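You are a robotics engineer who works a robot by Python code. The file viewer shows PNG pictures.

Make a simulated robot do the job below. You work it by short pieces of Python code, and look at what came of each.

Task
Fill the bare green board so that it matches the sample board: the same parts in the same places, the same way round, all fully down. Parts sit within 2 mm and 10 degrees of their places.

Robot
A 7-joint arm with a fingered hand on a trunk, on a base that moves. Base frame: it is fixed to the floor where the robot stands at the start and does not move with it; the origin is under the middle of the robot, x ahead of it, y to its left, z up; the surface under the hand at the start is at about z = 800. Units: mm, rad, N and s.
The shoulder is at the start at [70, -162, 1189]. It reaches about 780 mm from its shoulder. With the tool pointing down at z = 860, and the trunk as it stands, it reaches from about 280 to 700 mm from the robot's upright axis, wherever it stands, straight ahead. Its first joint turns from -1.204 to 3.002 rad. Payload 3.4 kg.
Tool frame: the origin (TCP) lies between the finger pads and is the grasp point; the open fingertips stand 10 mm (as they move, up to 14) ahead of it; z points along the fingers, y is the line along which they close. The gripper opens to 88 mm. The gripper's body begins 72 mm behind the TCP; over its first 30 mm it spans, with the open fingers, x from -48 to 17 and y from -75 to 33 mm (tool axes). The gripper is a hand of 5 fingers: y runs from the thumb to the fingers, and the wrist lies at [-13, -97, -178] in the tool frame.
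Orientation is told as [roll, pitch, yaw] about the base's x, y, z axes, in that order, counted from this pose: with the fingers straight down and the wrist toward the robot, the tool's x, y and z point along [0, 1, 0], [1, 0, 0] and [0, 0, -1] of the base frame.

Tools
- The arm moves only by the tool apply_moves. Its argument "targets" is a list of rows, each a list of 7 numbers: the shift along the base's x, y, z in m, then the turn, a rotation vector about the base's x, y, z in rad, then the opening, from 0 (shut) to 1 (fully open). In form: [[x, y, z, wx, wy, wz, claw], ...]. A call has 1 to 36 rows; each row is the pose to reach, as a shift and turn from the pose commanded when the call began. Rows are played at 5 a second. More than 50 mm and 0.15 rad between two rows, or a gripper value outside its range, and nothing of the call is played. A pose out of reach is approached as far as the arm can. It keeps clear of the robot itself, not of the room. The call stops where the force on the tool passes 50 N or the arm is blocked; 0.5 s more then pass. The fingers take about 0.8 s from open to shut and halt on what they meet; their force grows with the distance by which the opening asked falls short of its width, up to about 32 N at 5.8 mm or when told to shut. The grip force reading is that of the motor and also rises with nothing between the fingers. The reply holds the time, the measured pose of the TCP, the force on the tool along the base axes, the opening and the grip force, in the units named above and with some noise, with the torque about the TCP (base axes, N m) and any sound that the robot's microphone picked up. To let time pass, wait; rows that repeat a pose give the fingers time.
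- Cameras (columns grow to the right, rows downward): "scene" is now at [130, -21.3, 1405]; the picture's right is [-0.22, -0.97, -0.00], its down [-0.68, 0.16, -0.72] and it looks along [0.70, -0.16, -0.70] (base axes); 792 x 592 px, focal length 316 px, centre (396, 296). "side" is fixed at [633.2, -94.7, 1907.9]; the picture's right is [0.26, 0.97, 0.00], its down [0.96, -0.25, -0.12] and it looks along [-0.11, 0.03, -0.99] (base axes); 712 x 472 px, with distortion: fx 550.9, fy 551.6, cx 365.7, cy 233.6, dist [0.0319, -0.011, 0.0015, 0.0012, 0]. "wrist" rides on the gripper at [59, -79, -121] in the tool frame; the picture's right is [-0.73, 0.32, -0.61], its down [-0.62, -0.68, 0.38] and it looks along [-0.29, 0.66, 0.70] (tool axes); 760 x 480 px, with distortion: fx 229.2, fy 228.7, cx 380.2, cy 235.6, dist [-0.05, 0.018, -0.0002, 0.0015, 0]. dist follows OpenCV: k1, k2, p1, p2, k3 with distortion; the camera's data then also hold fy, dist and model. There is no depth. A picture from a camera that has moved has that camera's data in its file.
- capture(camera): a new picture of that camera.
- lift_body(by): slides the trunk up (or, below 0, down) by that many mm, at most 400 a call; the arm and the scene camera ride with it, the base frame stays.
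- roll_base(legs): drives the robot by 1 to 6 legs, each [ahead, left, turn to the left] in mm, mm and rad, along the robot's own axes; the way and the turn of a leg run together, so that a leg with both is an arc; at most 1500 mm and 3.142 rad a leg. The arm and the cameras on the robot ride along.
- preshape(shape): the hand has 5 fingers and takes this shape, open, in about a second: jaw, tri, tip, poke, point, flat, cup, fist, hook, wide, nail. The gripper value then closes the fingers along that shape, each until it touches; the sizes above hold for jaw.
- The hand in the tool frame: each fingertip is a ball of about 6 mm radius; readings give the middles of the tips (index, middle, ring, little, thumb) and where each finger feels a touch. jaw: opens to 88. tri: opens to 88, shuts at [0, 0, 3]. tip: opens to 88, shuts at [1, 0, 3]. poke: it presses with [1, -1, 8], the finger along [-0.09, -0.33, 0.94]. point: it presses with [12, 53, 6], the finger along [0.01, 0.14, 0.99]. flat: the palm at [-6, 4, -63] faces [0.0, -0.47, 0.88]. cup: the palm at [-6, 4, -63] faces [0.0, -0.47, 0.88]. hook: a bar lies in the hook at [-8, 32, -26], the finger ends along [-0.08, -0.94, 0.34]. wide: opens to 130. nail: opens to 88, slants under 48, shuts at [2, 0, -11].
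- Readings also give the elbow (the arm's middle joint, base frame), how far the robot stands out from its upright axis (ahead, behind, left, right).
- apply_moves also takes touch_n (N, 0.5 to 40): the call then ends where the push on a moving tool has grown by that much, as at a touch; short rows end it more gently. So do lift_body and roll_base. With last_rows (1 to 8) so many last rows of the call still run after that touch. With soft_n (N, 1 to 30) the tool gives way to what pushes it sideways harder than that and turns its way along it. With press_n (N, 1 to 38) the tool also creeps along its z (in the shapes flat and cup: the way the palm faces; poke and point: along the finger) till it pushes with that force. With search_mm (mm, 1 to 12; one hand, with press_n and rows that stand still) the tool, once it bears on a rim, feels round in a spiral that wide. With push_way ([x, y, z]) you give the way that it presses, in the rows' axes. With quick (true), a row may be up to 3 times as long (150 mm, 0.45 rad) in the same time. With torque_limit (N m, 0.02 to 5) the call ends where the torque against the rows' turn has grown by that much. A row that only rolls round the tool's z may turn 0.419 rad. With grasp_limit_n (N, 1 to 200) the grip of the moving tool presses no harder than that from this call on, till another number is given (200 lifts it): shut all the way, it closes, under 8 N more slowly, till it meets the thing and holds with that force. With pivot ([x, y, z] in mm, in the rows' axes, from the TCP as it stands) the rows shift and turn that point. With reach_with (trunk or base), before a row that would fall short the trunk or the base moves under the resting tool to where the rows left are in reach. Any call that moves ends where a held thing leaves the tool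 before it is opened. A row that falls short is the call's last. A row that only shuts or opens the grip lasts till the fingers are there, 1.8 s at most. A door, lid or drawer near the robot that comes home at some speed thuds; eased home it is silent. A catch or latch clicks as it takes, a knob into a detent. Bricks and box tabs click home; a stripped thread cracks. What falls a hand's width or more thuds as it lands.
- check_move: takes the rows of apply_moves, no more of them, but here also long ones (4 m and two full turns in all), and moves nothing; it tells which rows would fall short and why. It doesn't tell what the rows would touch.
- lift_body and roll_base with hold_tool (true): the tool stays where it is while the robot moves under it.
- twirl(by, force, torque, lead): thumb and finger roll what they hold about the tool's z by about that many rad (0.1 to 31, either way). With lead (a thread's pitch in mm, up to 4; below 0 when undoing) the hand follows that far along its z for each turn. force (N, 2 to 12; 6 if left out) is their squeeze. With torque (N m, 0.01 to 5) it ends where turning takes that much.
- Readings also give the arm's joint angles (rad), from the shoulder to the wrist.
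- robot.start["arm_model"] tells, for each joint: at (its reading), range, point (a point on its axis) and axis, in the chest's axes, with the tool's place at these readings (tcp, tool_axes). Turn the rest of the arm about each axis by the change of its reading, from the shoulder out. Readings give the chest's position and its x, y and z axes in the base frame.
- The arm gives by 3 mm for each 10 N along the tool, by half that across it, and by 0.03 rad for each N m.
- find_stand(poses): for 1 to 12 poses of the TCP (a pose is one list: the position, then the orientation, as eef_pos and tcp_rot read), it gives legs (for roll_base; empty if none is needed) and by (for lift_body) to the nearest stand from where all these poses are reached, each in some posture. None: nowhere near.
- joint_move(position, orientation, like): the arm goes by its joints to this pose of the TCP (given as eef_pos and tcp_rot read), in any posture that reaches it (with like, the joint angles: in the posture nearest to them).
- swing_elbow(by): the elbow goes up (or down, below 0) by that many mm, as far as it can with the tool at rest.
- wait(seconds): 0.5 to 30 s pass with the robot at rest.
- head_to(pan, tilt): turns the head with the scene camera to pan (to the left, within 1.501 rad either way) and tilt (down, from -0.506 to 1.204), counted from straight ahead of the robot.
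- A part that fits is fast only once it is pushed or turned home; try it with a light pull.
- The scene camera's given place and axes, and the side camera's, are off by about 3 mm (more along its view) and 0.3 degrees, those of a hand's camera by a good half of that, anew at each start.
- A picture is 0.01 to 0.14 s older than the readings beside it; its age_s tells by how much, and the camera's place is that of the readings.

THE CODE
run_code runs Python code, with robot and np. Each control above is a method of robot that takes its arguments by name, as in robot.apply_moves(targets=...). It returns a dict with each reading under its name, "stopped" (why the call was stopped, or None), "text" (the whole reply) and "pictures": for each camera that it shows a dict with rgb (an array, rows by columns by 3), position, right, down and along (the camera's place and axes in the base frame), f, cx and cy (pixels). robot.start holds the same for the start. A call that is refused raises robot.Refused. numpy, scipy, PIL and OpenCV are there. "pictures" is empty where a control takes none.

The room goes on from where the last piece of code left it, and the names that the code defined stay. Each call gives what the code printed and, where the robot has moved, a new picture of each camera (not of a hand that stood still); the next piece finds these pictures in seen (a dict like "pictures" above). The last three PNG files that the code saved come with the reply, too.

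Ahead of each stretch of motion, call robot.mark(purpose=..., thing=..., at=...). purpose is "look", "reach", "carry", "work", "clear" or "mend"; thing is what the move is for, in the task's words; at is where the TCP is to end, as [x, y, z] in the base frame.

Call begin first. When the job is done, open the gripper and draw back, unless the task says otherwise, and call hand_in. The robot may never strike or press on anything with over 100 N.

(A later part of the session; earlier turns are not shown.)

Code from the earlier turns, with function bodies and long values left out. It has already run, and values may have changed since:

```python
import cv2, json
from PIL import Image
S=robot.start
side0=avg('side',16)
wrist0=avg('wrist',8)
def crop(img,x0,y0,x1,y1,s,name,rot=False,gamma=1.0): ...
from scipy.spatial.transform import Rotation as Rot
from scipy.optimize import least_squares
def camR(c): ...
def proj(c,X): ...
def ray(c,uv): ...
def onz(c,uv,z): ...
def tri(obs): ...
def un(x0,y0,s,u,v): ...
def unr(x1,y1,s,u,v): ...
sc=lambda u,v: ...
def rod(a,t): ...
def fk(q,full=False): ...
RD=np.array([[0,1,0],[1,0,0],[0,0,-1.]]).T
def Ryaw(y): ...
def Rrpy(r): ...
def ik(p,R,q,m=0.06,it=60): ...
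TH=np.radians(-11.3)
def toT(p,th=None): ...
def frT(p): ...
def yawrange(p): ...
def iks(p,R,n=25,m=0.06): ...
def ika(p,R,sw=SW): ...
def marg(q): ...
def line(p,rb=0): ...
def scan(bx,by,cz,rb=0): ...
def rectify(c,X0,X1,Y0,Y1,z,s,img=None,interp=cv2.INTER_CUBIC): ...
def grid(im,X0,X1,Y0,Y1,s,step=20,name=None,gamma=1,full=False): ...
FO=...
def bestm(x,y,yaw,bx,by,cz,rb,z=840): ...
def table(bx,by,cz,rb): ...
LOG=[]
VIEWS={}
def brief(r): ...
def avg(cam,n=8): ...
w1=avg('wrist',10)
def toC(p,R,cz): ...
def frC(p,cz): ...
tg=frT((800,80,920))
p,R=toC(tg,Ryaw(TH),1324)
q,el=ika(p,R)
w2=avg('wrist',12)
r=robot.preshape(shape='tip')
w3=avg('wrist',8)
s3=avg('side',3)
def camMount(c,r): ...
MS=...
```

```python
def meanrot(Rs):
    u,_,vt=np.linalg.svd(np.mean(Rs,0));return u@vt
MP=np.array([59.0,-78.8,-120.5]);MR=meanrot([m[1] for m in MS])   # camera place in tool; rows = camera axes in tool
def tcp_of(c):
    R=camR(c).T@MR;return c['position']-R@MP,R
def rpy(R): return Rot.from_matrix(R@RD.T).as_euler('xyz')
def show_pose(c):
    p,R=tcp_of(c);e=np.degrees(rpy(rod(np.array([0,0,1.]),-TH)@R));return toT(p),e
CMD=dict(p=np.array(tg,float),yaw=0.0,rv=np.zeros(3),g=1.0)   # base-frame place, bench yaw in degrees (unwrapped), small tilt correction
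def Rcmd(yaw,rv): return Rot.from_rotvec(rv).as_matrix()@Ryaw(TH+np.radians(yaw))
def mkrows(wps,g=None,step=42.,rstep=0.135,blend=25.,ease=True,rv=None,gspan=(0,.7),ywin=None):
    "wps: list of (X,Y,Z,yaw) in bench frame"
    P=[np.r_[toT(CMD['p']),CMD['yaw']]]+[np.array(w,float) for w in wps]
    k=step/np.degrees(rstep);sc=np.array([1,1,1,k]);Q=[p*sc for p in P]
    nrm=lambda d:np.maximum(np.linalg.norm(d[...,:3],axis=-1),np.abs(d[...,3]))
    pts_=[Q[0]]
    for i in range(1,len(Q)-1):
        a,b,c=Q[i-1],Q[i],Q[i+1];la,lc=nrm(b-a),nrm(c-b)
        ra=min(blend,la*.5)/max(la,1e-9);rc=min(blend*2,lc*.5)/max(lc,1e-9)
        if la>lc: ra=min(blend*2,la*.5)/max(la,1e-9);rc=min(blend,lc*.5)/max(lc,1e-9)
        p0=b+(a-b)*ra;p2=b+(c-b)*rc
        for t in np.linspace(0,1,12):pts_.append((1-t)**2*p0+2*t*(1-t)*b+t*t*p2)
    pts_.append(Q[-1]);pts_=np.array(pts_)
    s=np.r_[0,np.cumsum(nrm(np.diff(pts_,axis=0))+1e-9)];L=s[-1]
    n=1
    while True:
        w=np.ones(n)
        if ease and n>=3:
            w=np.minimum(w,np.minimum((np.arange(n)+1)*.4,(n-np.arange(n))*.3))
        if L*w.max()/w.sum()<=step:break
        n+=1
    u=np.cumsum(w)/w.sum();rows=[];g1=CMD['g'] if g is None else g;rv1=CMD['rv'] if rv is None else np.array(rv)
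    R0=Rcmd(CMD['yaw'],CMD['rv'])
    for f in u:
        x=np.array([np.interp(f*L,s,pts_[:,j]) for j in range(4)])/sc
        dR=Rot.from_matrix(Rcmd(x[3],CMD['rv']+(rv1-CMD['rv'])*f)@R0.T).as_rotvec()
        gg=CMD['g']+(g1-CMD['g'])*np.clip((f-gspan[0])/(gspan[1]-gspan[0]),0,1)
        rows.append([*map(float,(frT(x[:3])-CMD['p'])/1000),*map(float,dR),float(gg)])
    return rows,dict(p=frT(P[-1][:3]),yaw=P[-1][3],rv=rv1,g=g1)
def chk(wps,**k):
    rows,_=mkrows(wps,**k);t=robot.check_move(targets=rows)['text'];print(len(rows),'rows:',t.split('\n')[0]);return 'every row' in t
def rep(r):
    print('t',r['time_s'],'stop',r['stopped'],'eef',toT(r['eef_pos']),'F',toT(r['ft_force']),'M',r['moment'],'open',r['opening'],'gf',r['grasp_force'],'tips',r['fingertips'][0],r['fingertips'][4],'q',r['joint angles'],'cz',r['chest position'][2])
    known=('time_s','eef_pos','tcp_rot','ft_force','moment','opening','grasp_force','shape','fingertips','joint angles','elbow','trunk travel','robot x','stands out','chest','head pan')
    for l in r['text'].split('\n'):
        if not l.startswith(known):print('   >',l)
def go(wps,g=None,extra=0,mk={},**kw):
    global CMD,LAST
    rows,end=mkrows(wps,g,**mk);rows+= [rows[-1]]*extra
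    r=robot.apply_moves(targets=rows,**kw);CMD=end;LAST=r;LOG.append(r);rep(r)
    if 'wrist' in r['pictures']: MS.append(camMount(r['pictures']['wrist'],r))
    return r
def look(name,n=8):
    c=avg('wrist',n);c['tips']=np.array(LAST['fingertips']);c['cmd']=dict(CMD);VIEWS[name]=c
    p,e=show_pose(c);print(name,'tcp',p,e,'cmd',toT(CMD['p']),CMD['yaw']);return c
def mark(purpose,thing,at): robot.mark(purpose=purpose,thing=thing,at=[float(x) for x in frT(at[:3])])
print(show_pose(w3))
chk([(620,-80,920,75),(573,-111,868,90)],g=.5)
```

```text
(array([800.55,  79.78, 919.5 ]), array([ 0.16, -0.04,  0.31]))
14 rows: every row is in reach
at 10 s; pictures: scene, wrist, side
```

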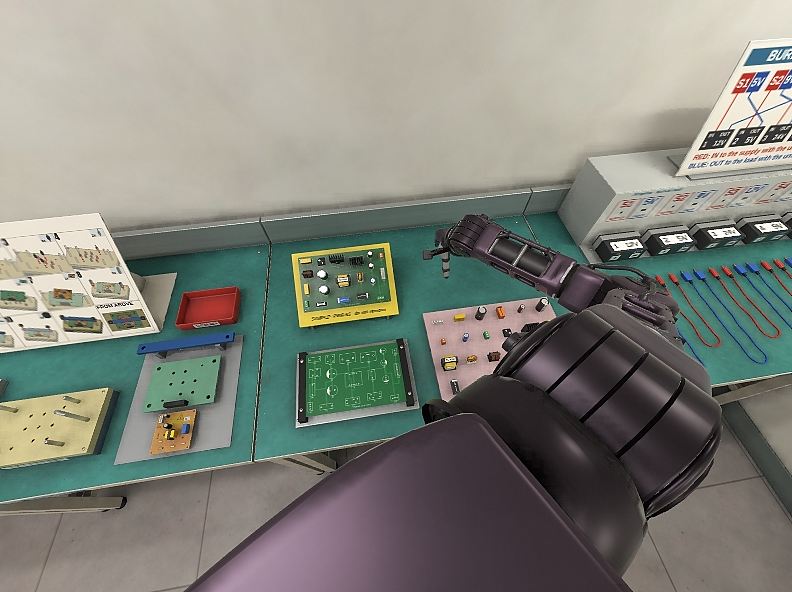

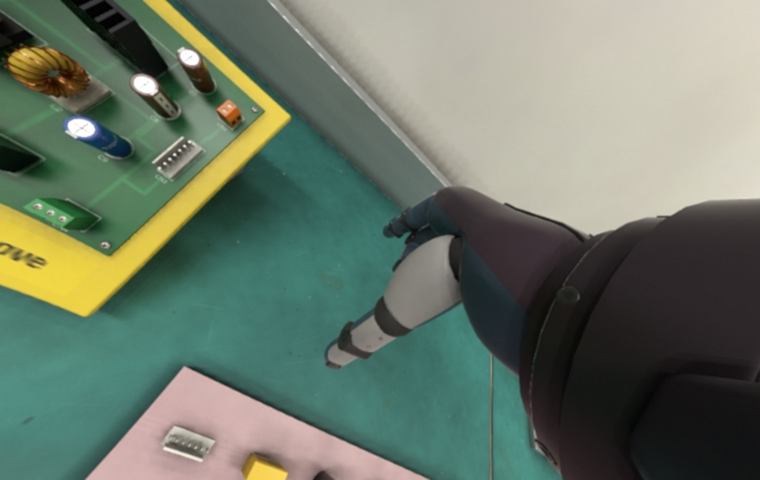

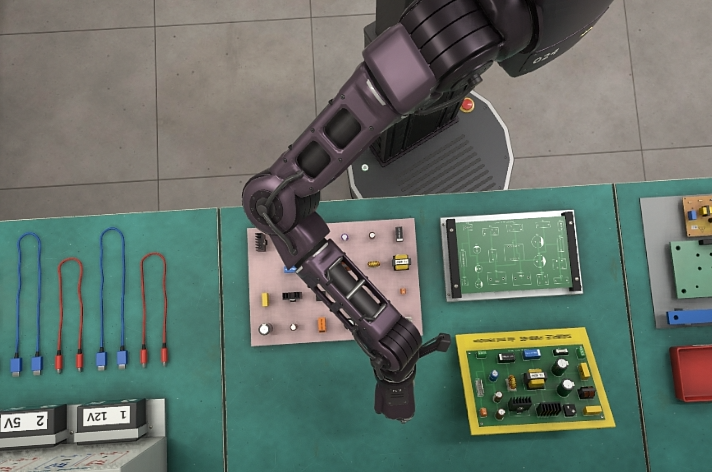

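```python
mark('reach','blue relay',(573,-111,868))
go([(620,-80,920,75),(573,-111,868,90)],g=.48)
c=look('f1')
Image.fromarray(cv2.resize(c['rgb'][:, :520],None,fx=3,fy=3,interpolation=cv2.INTER_CUBIC).clip(0,255).astype(np.uint8)).save('a.png')
```

```text
t 14.2 stop None eef [ 571.68 -110.73  866.5 ] F [1.12 0.02 0.2 ] M [-0.01, -0.01, 0.01] open 41.9 gf 0.0 tips [-0.1, 27.7, 2.6] [0.3, -27.9, 2.0] q [-0.838, 0.899, 0.522, 1.232, 1.929, -1.267, -2.044] cz 1322.9
   > joints allow a turn about the tool's z of: [1.222, -1.745]
f1 tcp [ 572.23 -110.82  865.73] [ 0.02 -0.26 90.2 ] cmd [ 573. -111.  868.] 90.0
at 14 s; pictures: scene, wrist, side, a.png
```

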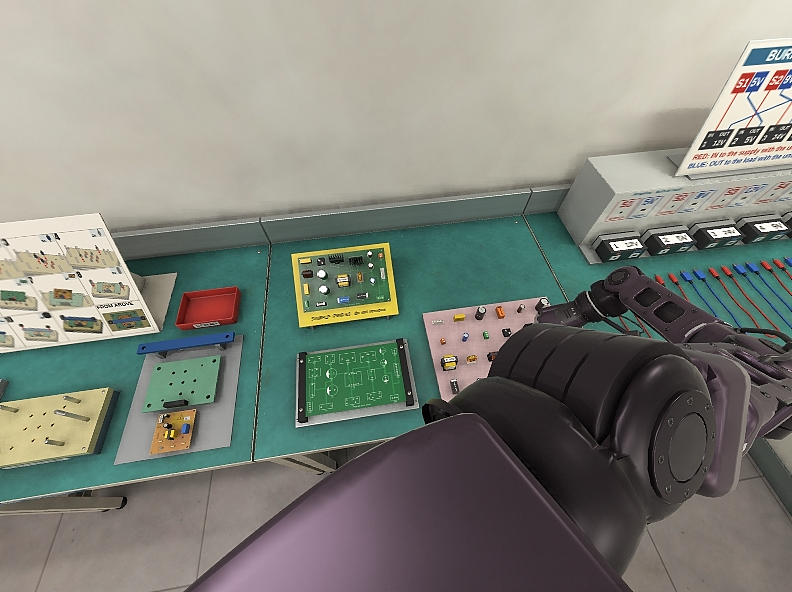

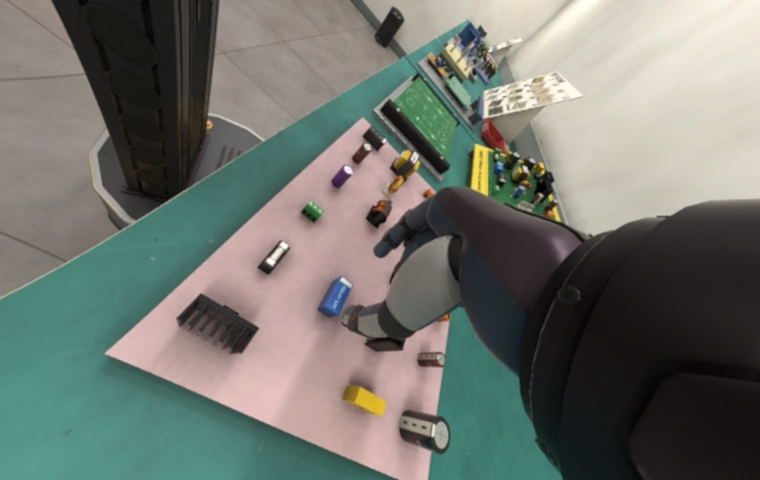

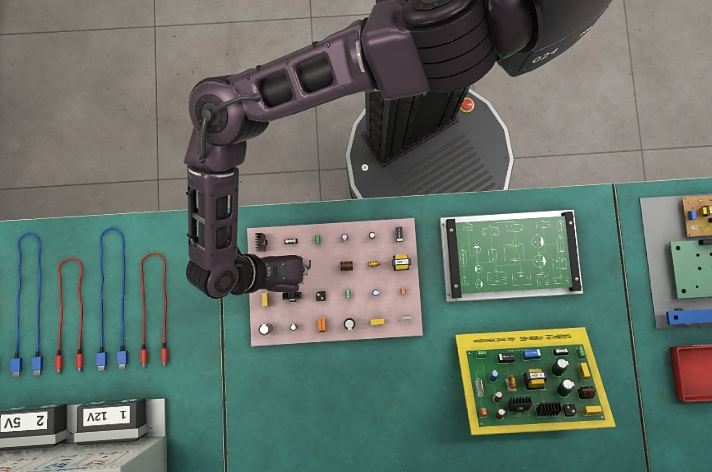

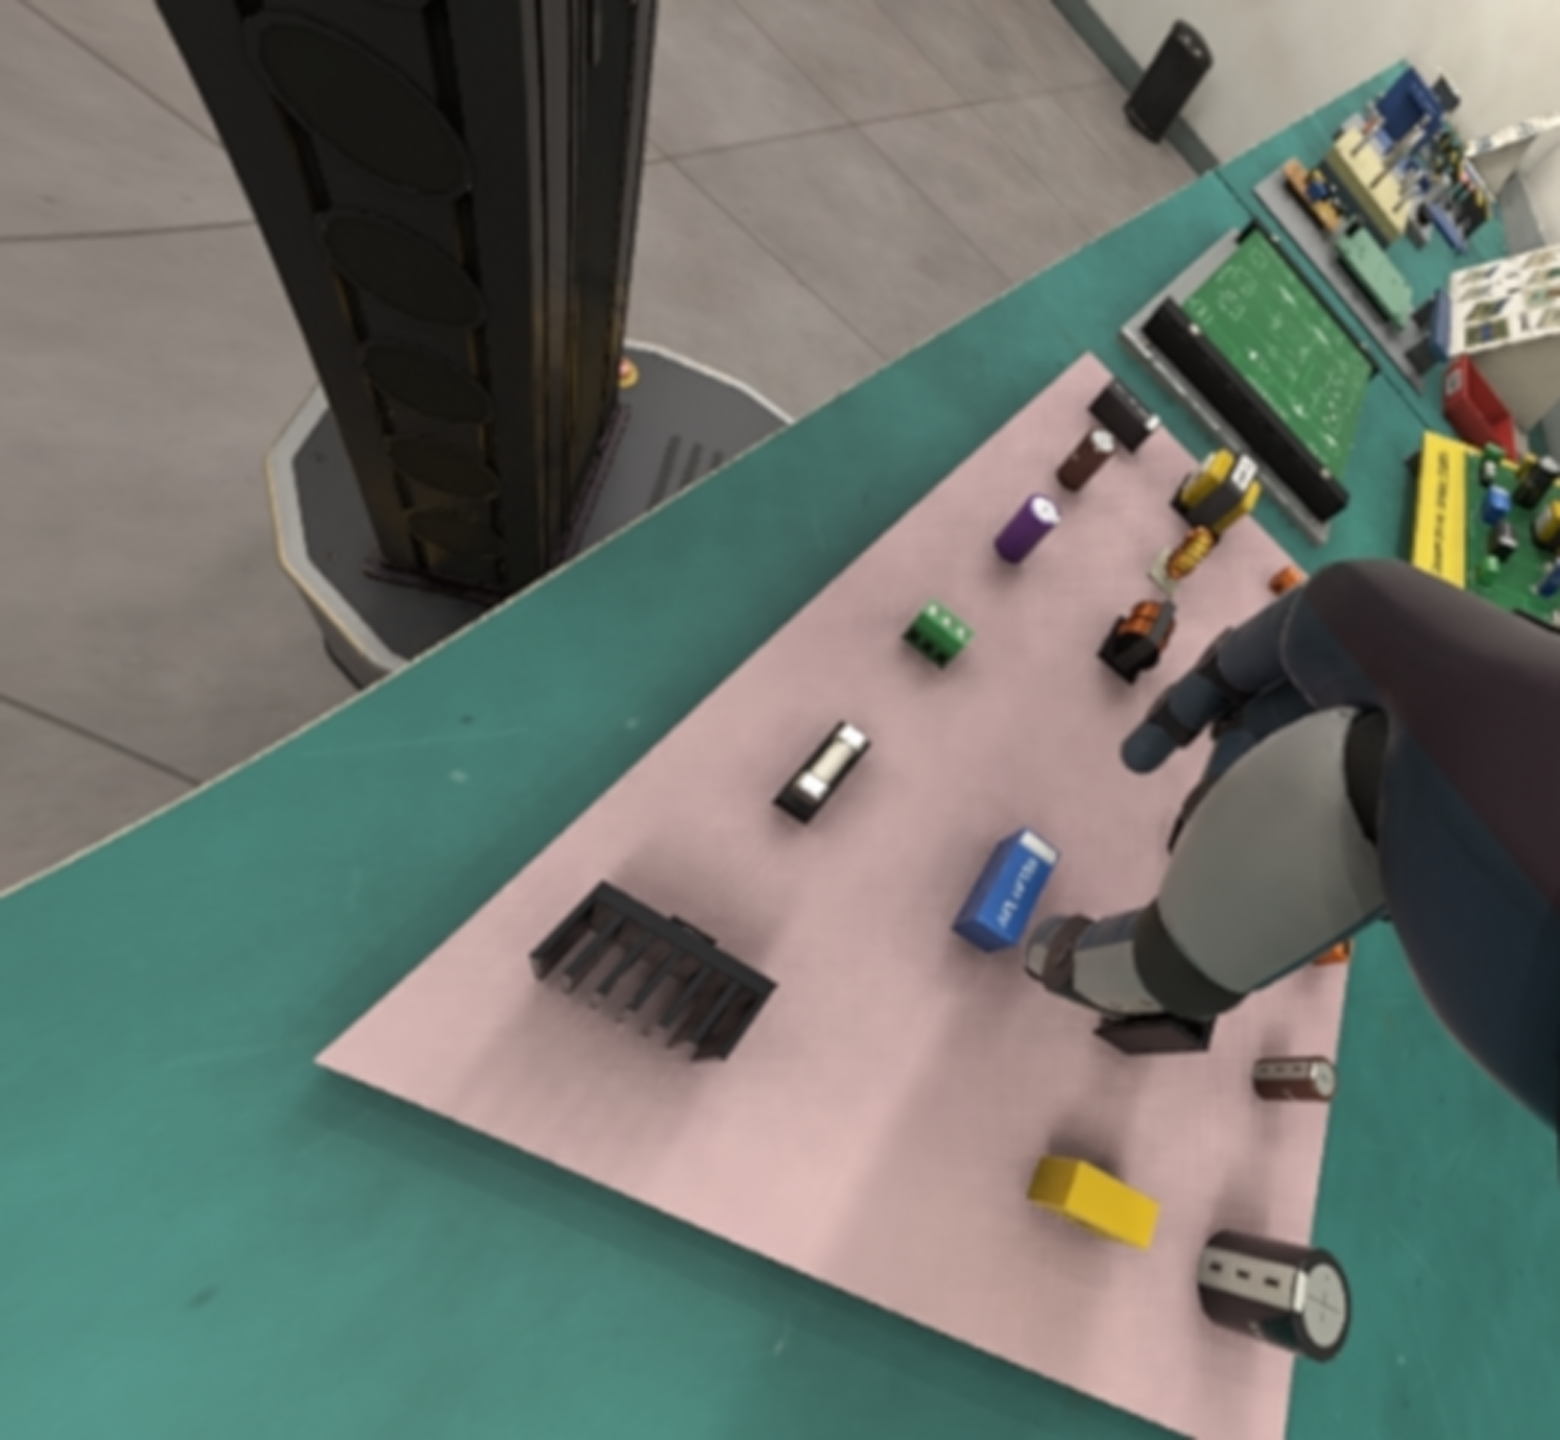

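```python
from scipy.ndimage import map_coordinates, gaussian_filter1d
VIEWS['side']=side0
def adj(c,d):
    "d: dt(3) in camera axes, dr(3) deg, dcx, dcy"
    R=camR(c);o=dict(c);o['position']=c['position']+R.T@d[:3]
    R2=Rot.from_rotvec(np.radians(d[3:6])).as_matrix()@R
    o['right'],o['down'],o['along']=R2;o['cx']=c['cx']+d[6];o['cy']=c['cy']+d[7];return o
CAL=dict(wrist=np.r_[np.zeros(6),-.5,-.5],side=np.r_[np.zeros(6),-.5,-.5])
def C(name):
    c=VIEWS[name] if isinstance(name,str) else name
    return adj(c,CAL['side' if c['f']>500 else 'wrist'])
def pj(c,X): return proj(c,frT(np.array(X,float)))
def samp(img,uv):
    uv=np.asarray(uv,np.float32);sh=uv.shape[:-1];u=uv.reshape(-1,2)
    return np.stack([map_coordinates(img[...,k],[u[:,1],u[:,0]],order=1,mode='nearest') for k in range(3)],-1).reshape(*sh,3)
def lin(img): return (np.clip(img,0,255)/255.)**2.2
def edge_find(c,X,T,rad=3.,gam=False):
    "X points on the edge, T tangents (bench frame). returns uv found, normals, strength, colours either side"
    uv=pj(c,X);t=pj(c,X+0.2*T)-uv;t/=np.linalg.norm(t,axis=1,keepdims=True)+1e-12;n=np.c_[-t[:,1],t[:,0]]
    s=np.arange(-rad-2,rad+2.01,.25)
    pr=sum(samp(c['rgb'],uv[:,None]+s[None,:,None]*n[:,None]+k*t[:,None]) for k in(-.7,0,.7))/3
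    g=np.linalg.norm(gaussian_filter1d(pr,2.0,axis=1,order=1,mode='nearest'),axis=2)*4
    g2=g.copy();g2[:,:8]=0;g2[:,-8:]=0;i=g2.argmax(1);a=np.arange(len(i))
    den=g[a,i-1]-2*g[a,i]+g[a,i+1];off=np.clip(np.where(den<-1e-9,.5*(g[a,i-1]-g[a,i+1])/np.minimum(den,-1e-9),0),-1,1)
    d=s[i]+off*.25;H,W=c['rgb'].shape[:2];dep=(frT(X)-c['position'])@camR(c)[2]
    ok=(i>8)&(i<len(s)-9)&(uv[:,0]>5)&(uv[:,0]<W-6)&(uv[:,1]>5)&(uv[:,1]<H-6)&(dep>20)
    cp=(frT(X)-c['position'])@camR(c).T;ok&=np.hypot(cp[:,0],cp[:,1])<2.2*cp[:,2]
    return uv+d[:,None]*n,n,np.where(ok,g[a,i],0),pr[a,np.clip(i-8,0,None)],pr[a,np.clip(i+8,0,len(s)-1)]
def rect_pts(p,n=40):
    cx,cy,ang,a,b,z=p;R=rod(np.array([0,0,1.]),np.radians(ang));cs=np.array([[-a,b],[-a,-b],[a,-b],[a,b],[-a,b]])/2
    t=np.linspace(.03,.97,n)[:,None];X=[];T=[]
    for i in range(4):
        X.append(np.c_[cs[i]+(cs[i+1]-cs[i])*t,np.zeros(n)]@R.T+[cx,cy,z]);d=np.r_[cs[i+1]-cs[i],0]@R.T;T.append(np.tile(d/np.linalg.norm(d),(n,1)))
    return np.vstack(X),np.vstack(T)
def overlay(c,segs,box,s,name,gamma=.8,pts=None):
    x0,y0,x1,y1=[int(v) for v in box];H,W=c['rgb'].shape[:2];x0=max(x0,0);y0=max(y0,0);x1=min(x1,W);y1=min(y1,H)
    im=cv2.resize(np.ascontiguousarray(c['rgb'][y0:y1,x0:x1]).astype(np.float32),None,fx=s,fy=s,interpolation=cv2.INTER_LANCZOS4)
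    im=np.ascontiguousarray((255*(np.clip(im,0,255)/255)**gamma).astype(np.uint8))
    f=lambda uv:np.round((((uv-[x0,y0])+.5)*s-.5)*16).astype(np.int32)
    for sg in segs:
        col=(255,0,0)
        if isinstance(sg,tuple):sg,col=sg
        uv=pj(c,sg)
        if np.abs(uv).max()<3000:cv2.polylines(im,[f(uv)],False,col,1,cv2.LINE_AA,4)
    if pts is not None:
        for u in f(np.array(pts)):cv2.circle(im,tuple(int(v) for v in u),24,(255,255,0),-1,cv2.LINE_AA,4)
    if name:Image.fromarray(im).save(name)
    return im
FOAM=np.array([602,-30,0,229,331,815.])
ispink=lambda col:(col[:,0]>col[:,1]*1.08)&(col[:,0]>110)&(col[:,2]>col[:,0]*.7)
def foam_obs(name,rad):
    c=C(name);X,T=rect_pts(FOAM);uv,n,g,a,b=edge_find(c,X,T,rad)
    ok=(g>12)&(ispink(a)|ispink(b))&(np.minimum(a[:,1],b[:,1])>70)
    return np.where(ok)[0],uv[ok],n[ok]
def solve_foam(names,rad):
    global FOAM
    obs={k:foam_obs(k,rad) for k in names}
    def res(x,pr=False):
        cw,cs,F=x[:8],x[8:16],x[16:22];X,T=rect_pts(F);out=[]
        for k,(i,uv,n) in obs.items():
            c=adj(VIEWS[k],cs if k=='side' else cw);e=((pj(c,X[i])-uv)*n).sum(1);out.append(e/.5)
            if pr:print(k,len(i),[ (j,round(float(np.median(e[i//40==j])),2),round(float(np.std(e[i//40==j])),2)) for j in range(4) if (i//40==j).sum()>3])
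        out.append((cw-np.r_[np.zeros(6),-.25,-.25])/[1.2,1.2,2,.15,.15,.15,.4,.4]);out.append((cs-np.r_[np.zeros(6),-.25,-.25])/[2,2,4,.3,.3,.3,.4,.4])
        return np.concatenate(out)
    s=least_squares(res,np.r_[CAL['wrist'],CAL['side'],FOAM],loss='soft_l1');res(s.x,True)
    CAL['wrist'],CAL['side'],FOAM=s.x[:8],s.x[8:16],s.x[16:]
    print(CAL,FOAM)
for rad in(6,3,2):solve_foam(['side','w0','w1','w2','f1'],rad)
c=C('f1');p,R=tcp_of(VIEWS['f1'])
def ball(c,P,r=6.):
    v=P-toT(c['position']);v/=np.linalg.norm(v);a=np.cross(v,[0,0,1]);a/=np.linalg.norm(a);b=np.cross(v,a);t=np.linspace(0,2*np.pi,40)[:,None]
    return P+r*(np.cos(t)*a+np.sin(t)*b)
def tipballs(name):
    v=VIEWS[name];p,R=tcp_of(v);return [(ball(C(name),toT(p+R@t)),(0,255,255)) for t in v['tips'][[0,4]]]
overlay(c,[rect_pts(FOAM)[0]]+tipballs('f1'),(300,220,420,345),10,'a.png');
```

```text
side 159 [(0, 0.01, 0.85), (1, -0.02, 0.14), (2, 0.02, 0.13), (3, -0.02, 1.43)]
w0 144 [(0, -0.01, 0.08), (1, 0.01, 0.09), (2, -0.05, 0.67), (3, -0.0, 0.15)]
w1 66 [(2, -0.05, 0.06), (3, -0.04, 0.05)]
w2 12 [(3, 0.03, 0.04)]
f1 57 [(0, -0.03, 0.1), (2, 0.02, 0.1), (3, 0.11, 0.14)]
{'wrist': array([-0.15,  0.39, -0.43,  0.12, -0.1 ,  0.17, -0.34, -0.54]), 'side': array([-0.34, -0.14, -1.04, -0.1 ,  0.14,  0.15, -0.21, -0.23])} [599.71 -33.11   0.22 233.1  337.25 809.36]
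side 160 [(0, 0.03, 0.13), (1, -0.03, 0.14), (2, 0.04, 0.13), (3, -0.0, 0.13)]
w0 145 [(0, -0.0, 0.07), (1, -0.01, 0.11), (2, -0.02, 0.09), (3, 0.0, 0.17)]
w1 65 [(2, -0.05, 0.06), (3, -0.03, 0.06)]
w2 12 [(3, 0.04, 0.03)]
f1 100 [(0, -0.04, 0.08), (1, -0.01, 0.07), (2, 0.03, 0.1), (3, 0.15, 0.08)]
{'wrist': array([-0.17,  0.31, -0.36,  0.11, -0.09,  0.18, -0.39, -0.6 ]), 'side': array([-0.43, -0.13, -1.06, -0.1 ,  0.14,  0.17, -0.21, -0.22])} [599.7  -33.14   0.24 233.17 337.29 809.33]
side 160 [(0, 0.03, 0.13), (1, -0.03, 0.14), (2, 0.04, 0.13), (3, 0.0, 0.13)]
w0 145 [(0, -0.01, 0.07), (1, -0.01, 0.11), (2, -0.02, 0.09), (3, 0.0, 0.17)]
w1 65 [(2, -0.05, 0.06), (3, -0.03, 0.06)]
w2 12 [(3, 0.04, 0.03)]
f1 100 [(0, -0.04, 0.08), (1, -0.01, 0.06), (2, 0.02, 0.1), (3, 0.15, 0.09)]
{'wrist': array([-0.16,  0.31, -0.35,  0.12, -0.09,  0.18, -0.39, -0.6 ]), 'side': array([-0.43, -0.13, -1.05, -0.1 ,  0.14,  0.17, -0.21, -0.22])} [599.7  -33.14   0.24 233.17 337.29 809.33]
at 14 s; pictures: a.png
```

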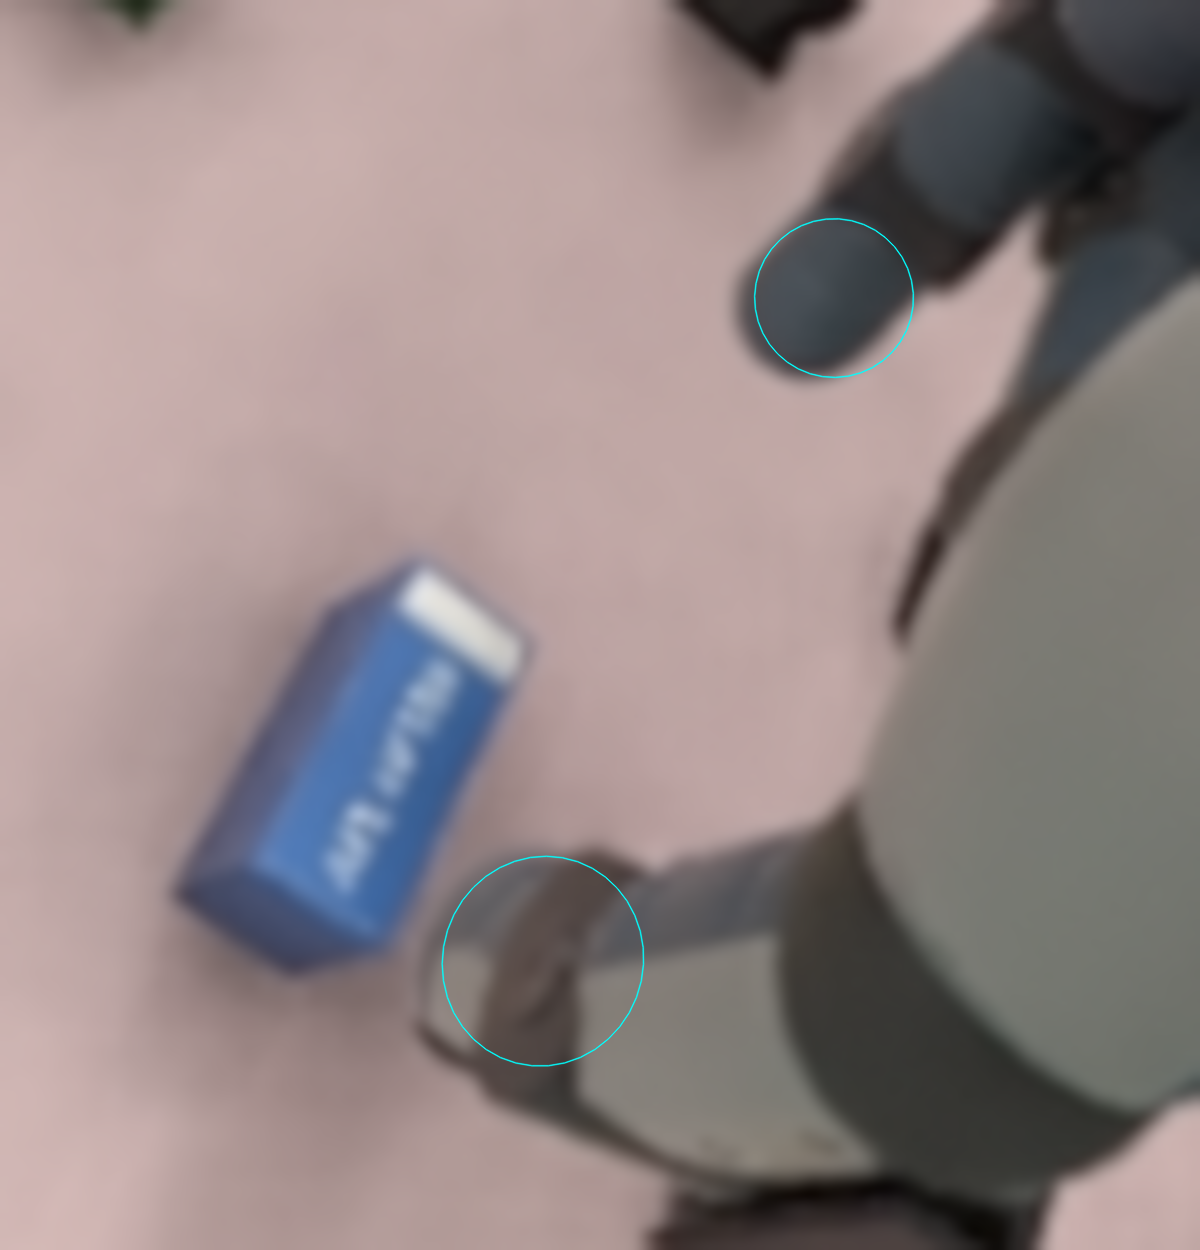

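```python
from scipy.spatial import ConvexHull
def boxv(x,y,ang,a,b,z0,z1):
    R=rod(np.array([0,0,1.]),np.radians(ang));return np.array([[i*a/2,j*b/2,z] for z in(z0,z1) for i,j in((-1,-1),(1,-1),(1,1),(-1,1))])@R.T+[x,y,0]
def cylv(x,y,d,z0,z1,n=36):
    t=np.arange(n)*2*np.pi/n;return np.array([[x+d/2*np.cos(u),y+d/2*np.sin(u),z] for z in(z0,z1) for u in t])
def wire(V):
    n=len(V)//2;o=[V[np.r_[:n,0]],V[np.r_[n:2*n,n]]]
    if n<=6:o+=[V[[i,i+n]] for i in range(n)]
    return o
def hull2(uv): return uv[ConvexHull(uv).vertices]
def sdist(poly,pts):
    d=np.roll(poly,-1,0)-poly;l=np.linalg.norm(d,axis=1);k=l>1e-6;n=np.c_[d[k,1],-d[k,0]]/l[k,None]
    return ((pts[:,None]-poly[None,k])*n[None]).sum(2).max(1)
HANDPOLY=np.array([[395,215],[437,187],[455,183],[510,200],[590,230],[690,198],[760,195],[760,480],[548,480],[528,440],[516,374],[480,345],[460,310],[425,330],[385,345],[378,300],[388,262]],np.float32)
def handmask(v,pts,pad=2.0):
    if v['f']>500:return np.zeros(len(pts),bool)
    m=np.array([cv2.pointPolygonTest(HANDPOLY,(float(a),float(b)),False)>=0 for a,b in pts])
    tips=v.get('tips')
    if tips is None:tips=np.array([[4.9,49,1.3]]*4+[[-.7,-50.7,1.7]])
    p,R=tcp_of(v);c=C(v)
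    for t,b,r0 in((tips[0],np.array([415,222.]),7),(tips[4],np.array([400,320.]),11)):
        a=proj(c,p+R@t)[0];d=b-a;u=np.clip((pts-a)@d/(d@d),0,1)
        m|=np.linalg.norm(pts-a-u[:,None]*d,axis=1)<r0+pad+u*(8 if r0<8 else 12)
    return m
def sil_obs(v,V,rad,bg,gmin=6):
    c=C(v);cp=(frT(V)-c['position'])@camR(c).T
    if (cp[:,2]<20).any() or (np.hypot(cp[:,0],cp[:,1])>2.1*cp[:,2]).any():return np.zeros((0,2))
    poly=hull2(pj(c,V));d=np.roll(poly,-1,0)-poly;l=np.linalg.norm(d,axis=1);cum=np.r_[0,np.cumsum(l)]
    ss=np.arange(.3,cum[-1],.8);i=np.searchsorted(cum,ss)-1;u=ss-cum[i];t=d[i]/l[i,None];uv=poly[i]+t*u[:,None];n=np.c_[t[:,1],-t[:,0]]
    keep=np.ones(len(ss),bool) if len(V)>12 else (u>1.2)&(l[i]-u>1.2)
    s=np.arange(-rad-2,rad+2.01,.25);pr=samp(c['rgb'],uv[:,None]+s[None,:,None]*n[:,None])
    g=np.linalg.norm(gaussian_filter1d(pr,1.5,axis=1,order=1,mode='nearest'),axis=2)*4
    g2=g.copy();g2[:,:8]=0;g2[:,-8:]=0;j=g2.argmax(1);a=np.arange(len(j))
    den=g[a,j-1]-2*g[a,j]+g[a,j+1];off=np.clip(.5*(g[a,j-1]-g[a,j+1])/np.minimum(den,-1e-9),-1,1)
    pts=uv+(s[j]+off*.25)[:,None]*n;H,W=c['rgb'].shape[:2]
    ok=keep&(j>8)&(j<len(s)-9)&(g[a,j]>gmin)&(pts[:,0]>3)&(pts[:,0]<W-4)&(pts[:,1]>3)&(pts[:,1]<H-4)
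    if bg is not None:ok&=bg(pr[a,np.clip(j+7,0,len(s)-1)])
    ok&=~handmask(VIEWS[v] if isinstance(v,str) else v,pts)
    return pts[ok]
pinkbg=lambda col:(col[:,0]>col[:,1]*1.08)&(col[:,0]<col[:,1]*1.4)&(col[:,0]>100)&(abs(col[:,2]-col[:,1])<.1*col[:,1])
def fit_sil(fun,x0,sig,names,bg=pinkbg,rads=(3,2,1.5),pr=True):
    x0=np.array(x0,float);x=x0.copy();sig=np.array(sig,float)
    for rad in rads:
        obs=[(k,C(k),sil_obs(k,fun(x),rad,bg)) for k in names];obs=[o for o in obs if len(o[2])>=4]
        def res(x):
            V=fun(x);return np.concatenate([sdist(hull2(pj(c,V)),p)/.4 for k,c,p in obs]+[(x-x0)/sig])
        x=least_squares(res,x,loss='soft_l1',f_scale=.7).x
    if pr:print('   ',' '.join(f"{k if isinstance(k,str) else 'v'}:{len(p)}/{np.median(np.abs(sdist(hull2(pj(c,fun(x))),p))):.2f}" for k,c,p in obs))
    return x
ZF=809.3
SZ=dict(xa=(10.5,26.5,17),xb=(26.5,10.5,17),bluerel=(13,29,15.5),blackrel=(29,13,15.5),gta=(15,9,12),gtb=(15,9,12),oterm=(10,8,10),bridge=(19,19,7),header=(8,20,6),hsa=(13,36,28),hsb=(36,13,28))
CY=dict(biga=(22,38),bigb=(22,38),browna=(12.5,24),brownb=(12.5,24),bluecap=(13,24))
FIT={}
def foam_guess(k):
    x,y=FO[k];return onzT('side',pj(side0,[x,y,828])[0],ZF+(SZ[k][2] if k in SZ else CY[k][1] if k in CY else 18))[:2]
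def onzT(v,uv,z): return toT(onz(C(v),uv,z))[0]
def fitfoam(k,names,x0=None):
    if k in SZ:
        f=lambda x:boxv(*x[:5],ZF,ZF+x[5]);x=fit_sil(f,[*foam_guess(k),0,*SZ[k]] if x0 is None else x0,[5,5,3,3,3,5],names)
    else:
        f=lambda x:cylv(*x[:3],ZF,ZF+x[3]);x=fit_sil(f,[*foam_guess(k),*CY[k]] if x0 is None else x0,[5,5,3,5],names)
    FIT[k]=(x,f(x));print(k,x)
for k in list(SZ)+list(CY):fitfoam(k,['side','w0','w1','w2','f1'])
ws=[w for k in FIT for w in wire(FIT[k][1])]
overlay(C('f1'),ws,(160,110,460,470),4,'a.png');overlay(C('w0'),ws,(60,30,330,235),6,'b.png');
```

```text
side:18/0.22 w0:34/0.13 w1:8/0.65 w2:59/0.28
xa [683.66  48.65  -2.93  10.53  24.84  16.72]
    side:16/0.02 w0:26/0.22 f1:31/0.12
xb [ 627.74 -168.43   -1.     24.11    9.4    20.3 ]
    side:37/0.18 w0:52/0.34 f1:121/0.12
bluerel [ 571.87 -114.82    0.71   12.59   27.96   15.54]
    side:39/0.09 w0:113/0.12 f1:37/0.11
blackrel [514.82 102.35   0.29  28.08  12.4   15.28]
    side:10/0.37 w0:29/0.12 w1:51/0.10
gta [627.56  -5.84   0.35  15.71   9.33  12.9 ]
    side:6/0.38 w0:39/0.32 f1:59/0.13
gtb [515.54 -60.66  -0.15  15.26   9.32  12.38]
    side:4/0.65 w0:29/0.09 w1:14/0.27 f1:8/0.09
oterm [627.15 102.48   0.69  10.54   8.57  12.74]
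    side:31/0.38 w0:36/0.20 w1:28/0.12
bridge [628.13 -59.89  -1.8   18.31  17.36   7.83]
    side:25/0.67 w0:32/0.32 w1:55/0.16 w2:87/0.11
header [683.23 103.15   0.18   7.85  26.29   7.3 ]
    side:41/0.15 w0:76/0.19 f1:57/0.08
hsa [ 624.4  -114.21    0.7    12.72   33.68   33.34]
    side:31/0.34 w0:48/0.45 f1:114/0.14
hsb [ 516.04 -169.34   -0.39   34.17   16.09   32.05]
    side:29/0.52 w0:48/0.23 w1:63/0.17 w2:24/0.57
biga [683.49  -4.99  19.65  32.47]
    side:46/0.17 w0:43/0.19 f1:39/0.14
bigb [ 684.3  -167.55   20.77   25.08]
    side:17/0.80 w0:66/0.19 f1:60/0.13
browna [515.09  48.01  11.95  22.59]
    side:26/0.56 w0:36/0.47 w1:30/0.40 f1:76/0.18
brownb [ 684.18 -113.88   12.26   24.63]
    side:23/0.64 w0:57/0.23 w1:5/1.65
bluecap [627.76  48.56  11.44  25.12]
at 14 s; pictures: a.png, b.png
```

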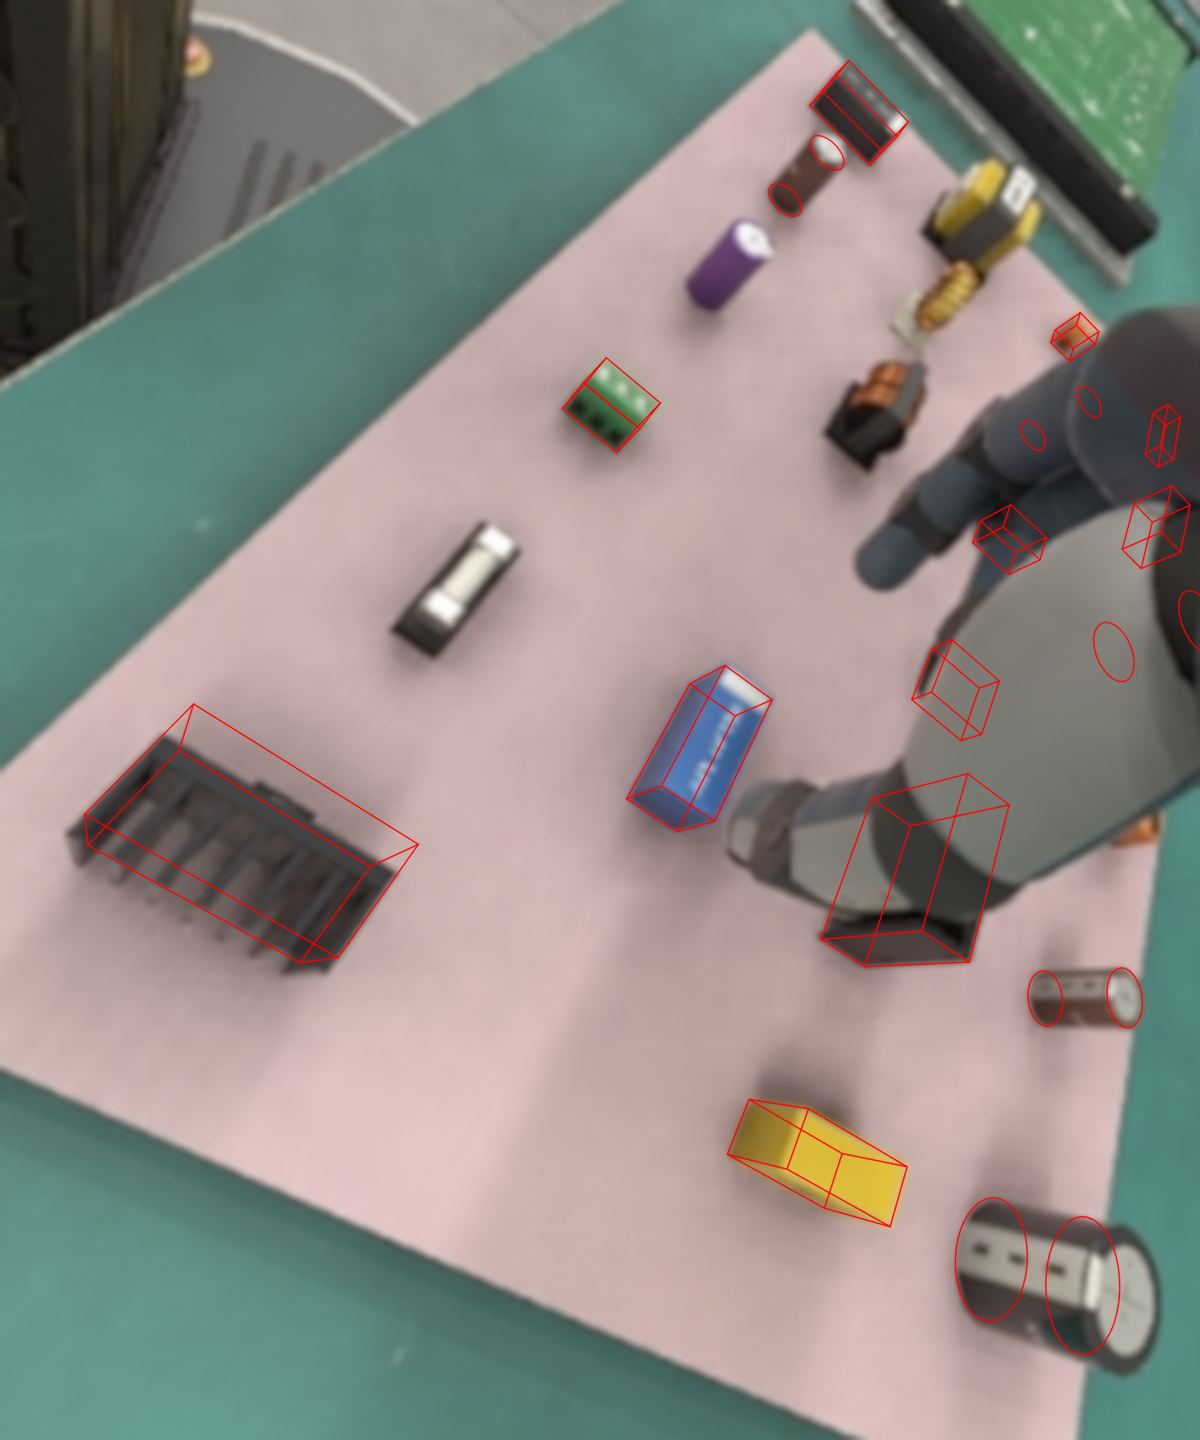

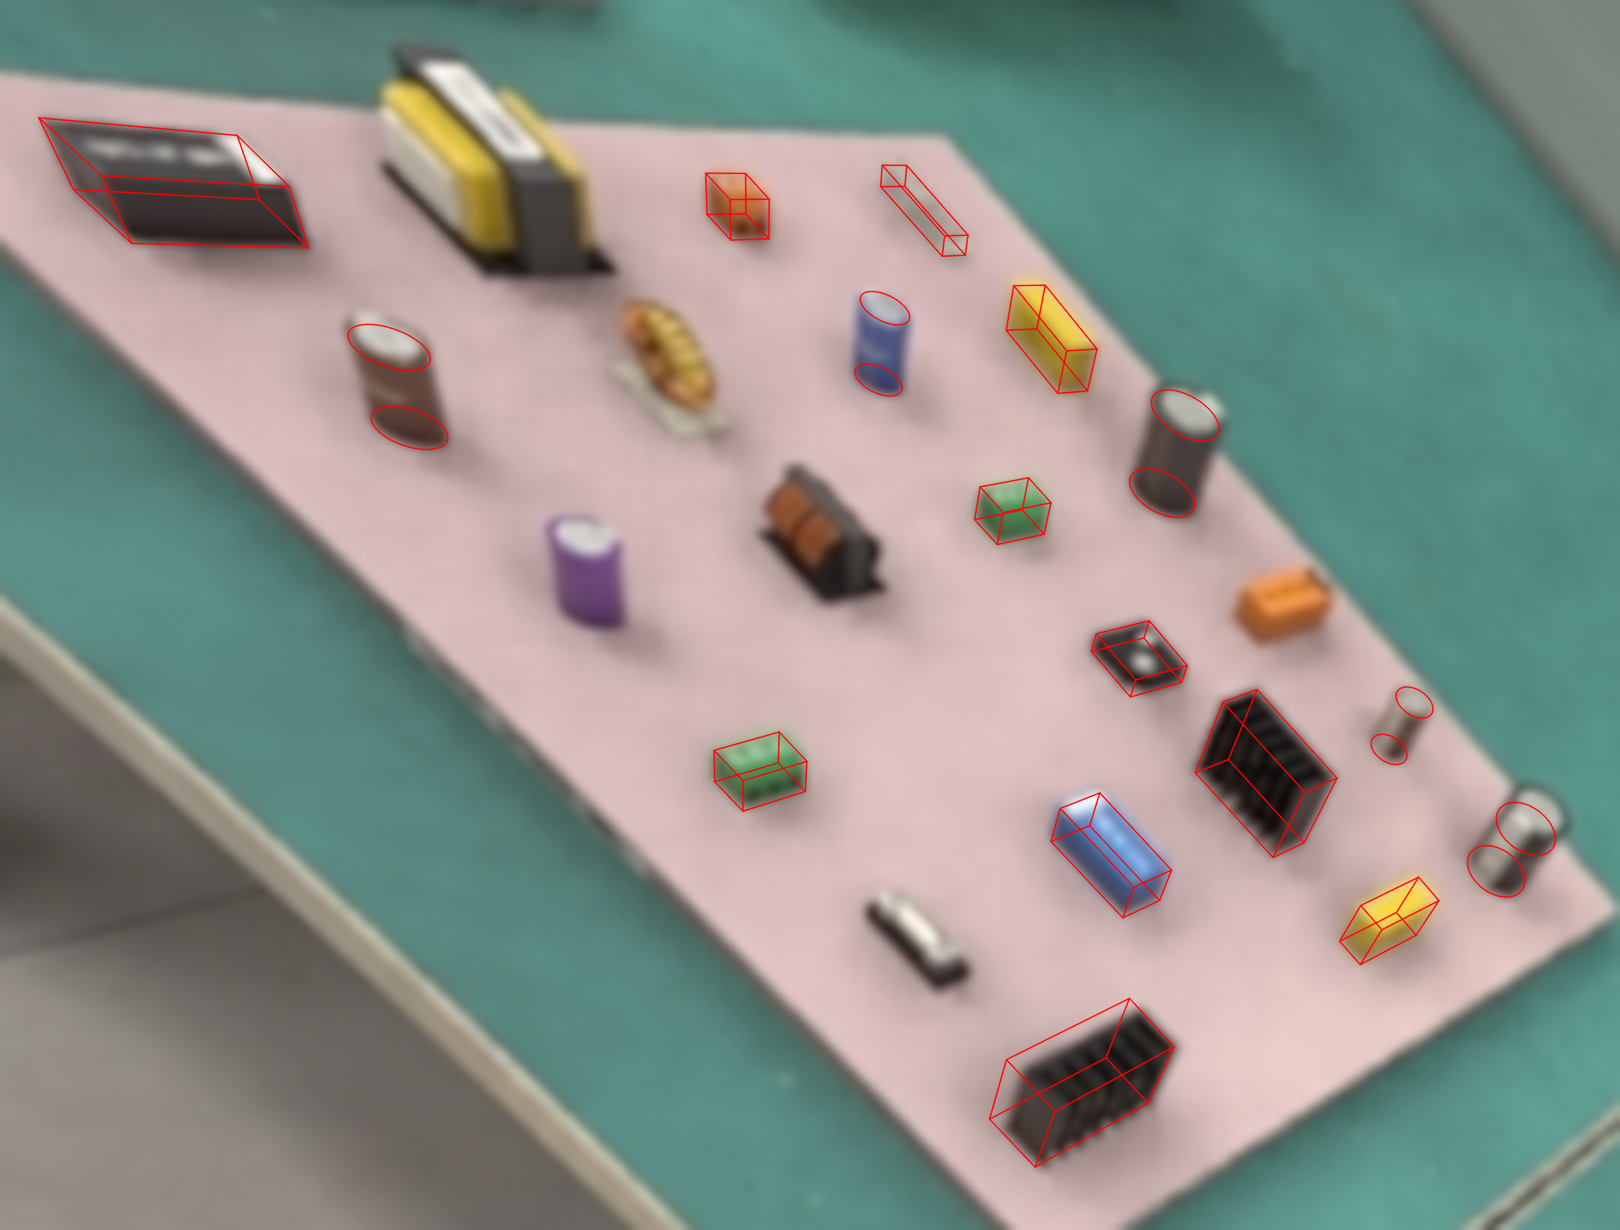

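```python
ANG=0.24
def gridpos(k):
    x,y=FO[k];i=int(round((x-517.5)/55.8));j=int(round((104-y)/53.8))
    d=rod(np.array([0,0,1.]),np.radians(FOAM[2]))@np.array([(i-1.5)*56.2,(2.5-j)*54.2,0]);return FOAM[:2]+d[:2]
for k in FIT:print(k,FIT[k][0][:2]-gridpos(k))
def err(name):
    v=VIEWS[name];p,e=show_pose(v);dy=(e[2]-v['cmd']['yaw']+180)%360-180
    return np.r_[p-toT(v['cmd']['p']),dy]
def rvfix(name,gain=1.0):
    v=VIEWS[name];p,R=tcp_of(v);z=R[:,2];w=np.cross(z,[0,0,-1.]);return v['cmd']['rv']+gain*w
def aim(name,T):
    return tuple(np.array(T,float)-err(name))
T=[*gridpos('bluerel'),ZF+10+2.3,90+ANG];print(T,err('f1'))
mark('reach','blue relay',T)
a=aim('f1',T)
go([(a[0],a[1],a[2]+22,a[3]),a],g=.42,mk=dict(step=16,rv=rvfix('f1')))
c=look('g1')
overlay(C('g1'),wire(FIT['bluerel'][1])+tipballs('g1'),(310,220,430,340),9,'a.png');
```

```text
xa [-0.    0.14]
xb [-0.63  0.09]
bluerel [-0.07 -0.26]
blackrel [-0.02  0.35]
gta [-0.12  0.08]
gtb [ 0.02 -0.06]
oterm [-0.08  0.01]
bridge [0.21 0.23]
header [-0.2   0.44]
hsa [-3.74  0.11]
hsb [ 0.08 -0.35]
biga [-0.4   0.69]
bigb [-0.26  0.74]
browna [0.03 0.21]
brownb [-0.16  0.2 ]
bluecap [0.3  0.29]
[np.float64(571.940805299502), np.float64(-114.5555910187349), 821.5999999999999, 90.24] [-0.77  0.18 -2.27  0.2 ]
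t 15.5 stop None eef [ 572.62 -114.42  823.5 ] F [-0.06 -0.22 -0.1 ] M [0.01, 0.0, -0.02] open 37.1 gf 0.1 tips [-0.2, 24.9, 2.4] [0.5, -24.2, 3.3] q [-0.674, 0.925, 0.291, 1.019, 1.998, -1.218, -2.187] cz 1322.8
   > joints allow a turn about the tool's z of: [1.396, -1.571]
g1 tcp [ 572.84 -114.76  822.84] [ 0.03  0.09 90.23] cmd [ 572.71 -114.74  823.87] 90.03772013878144
at 15 s; pictures: scene, wrist, side, a.png
```

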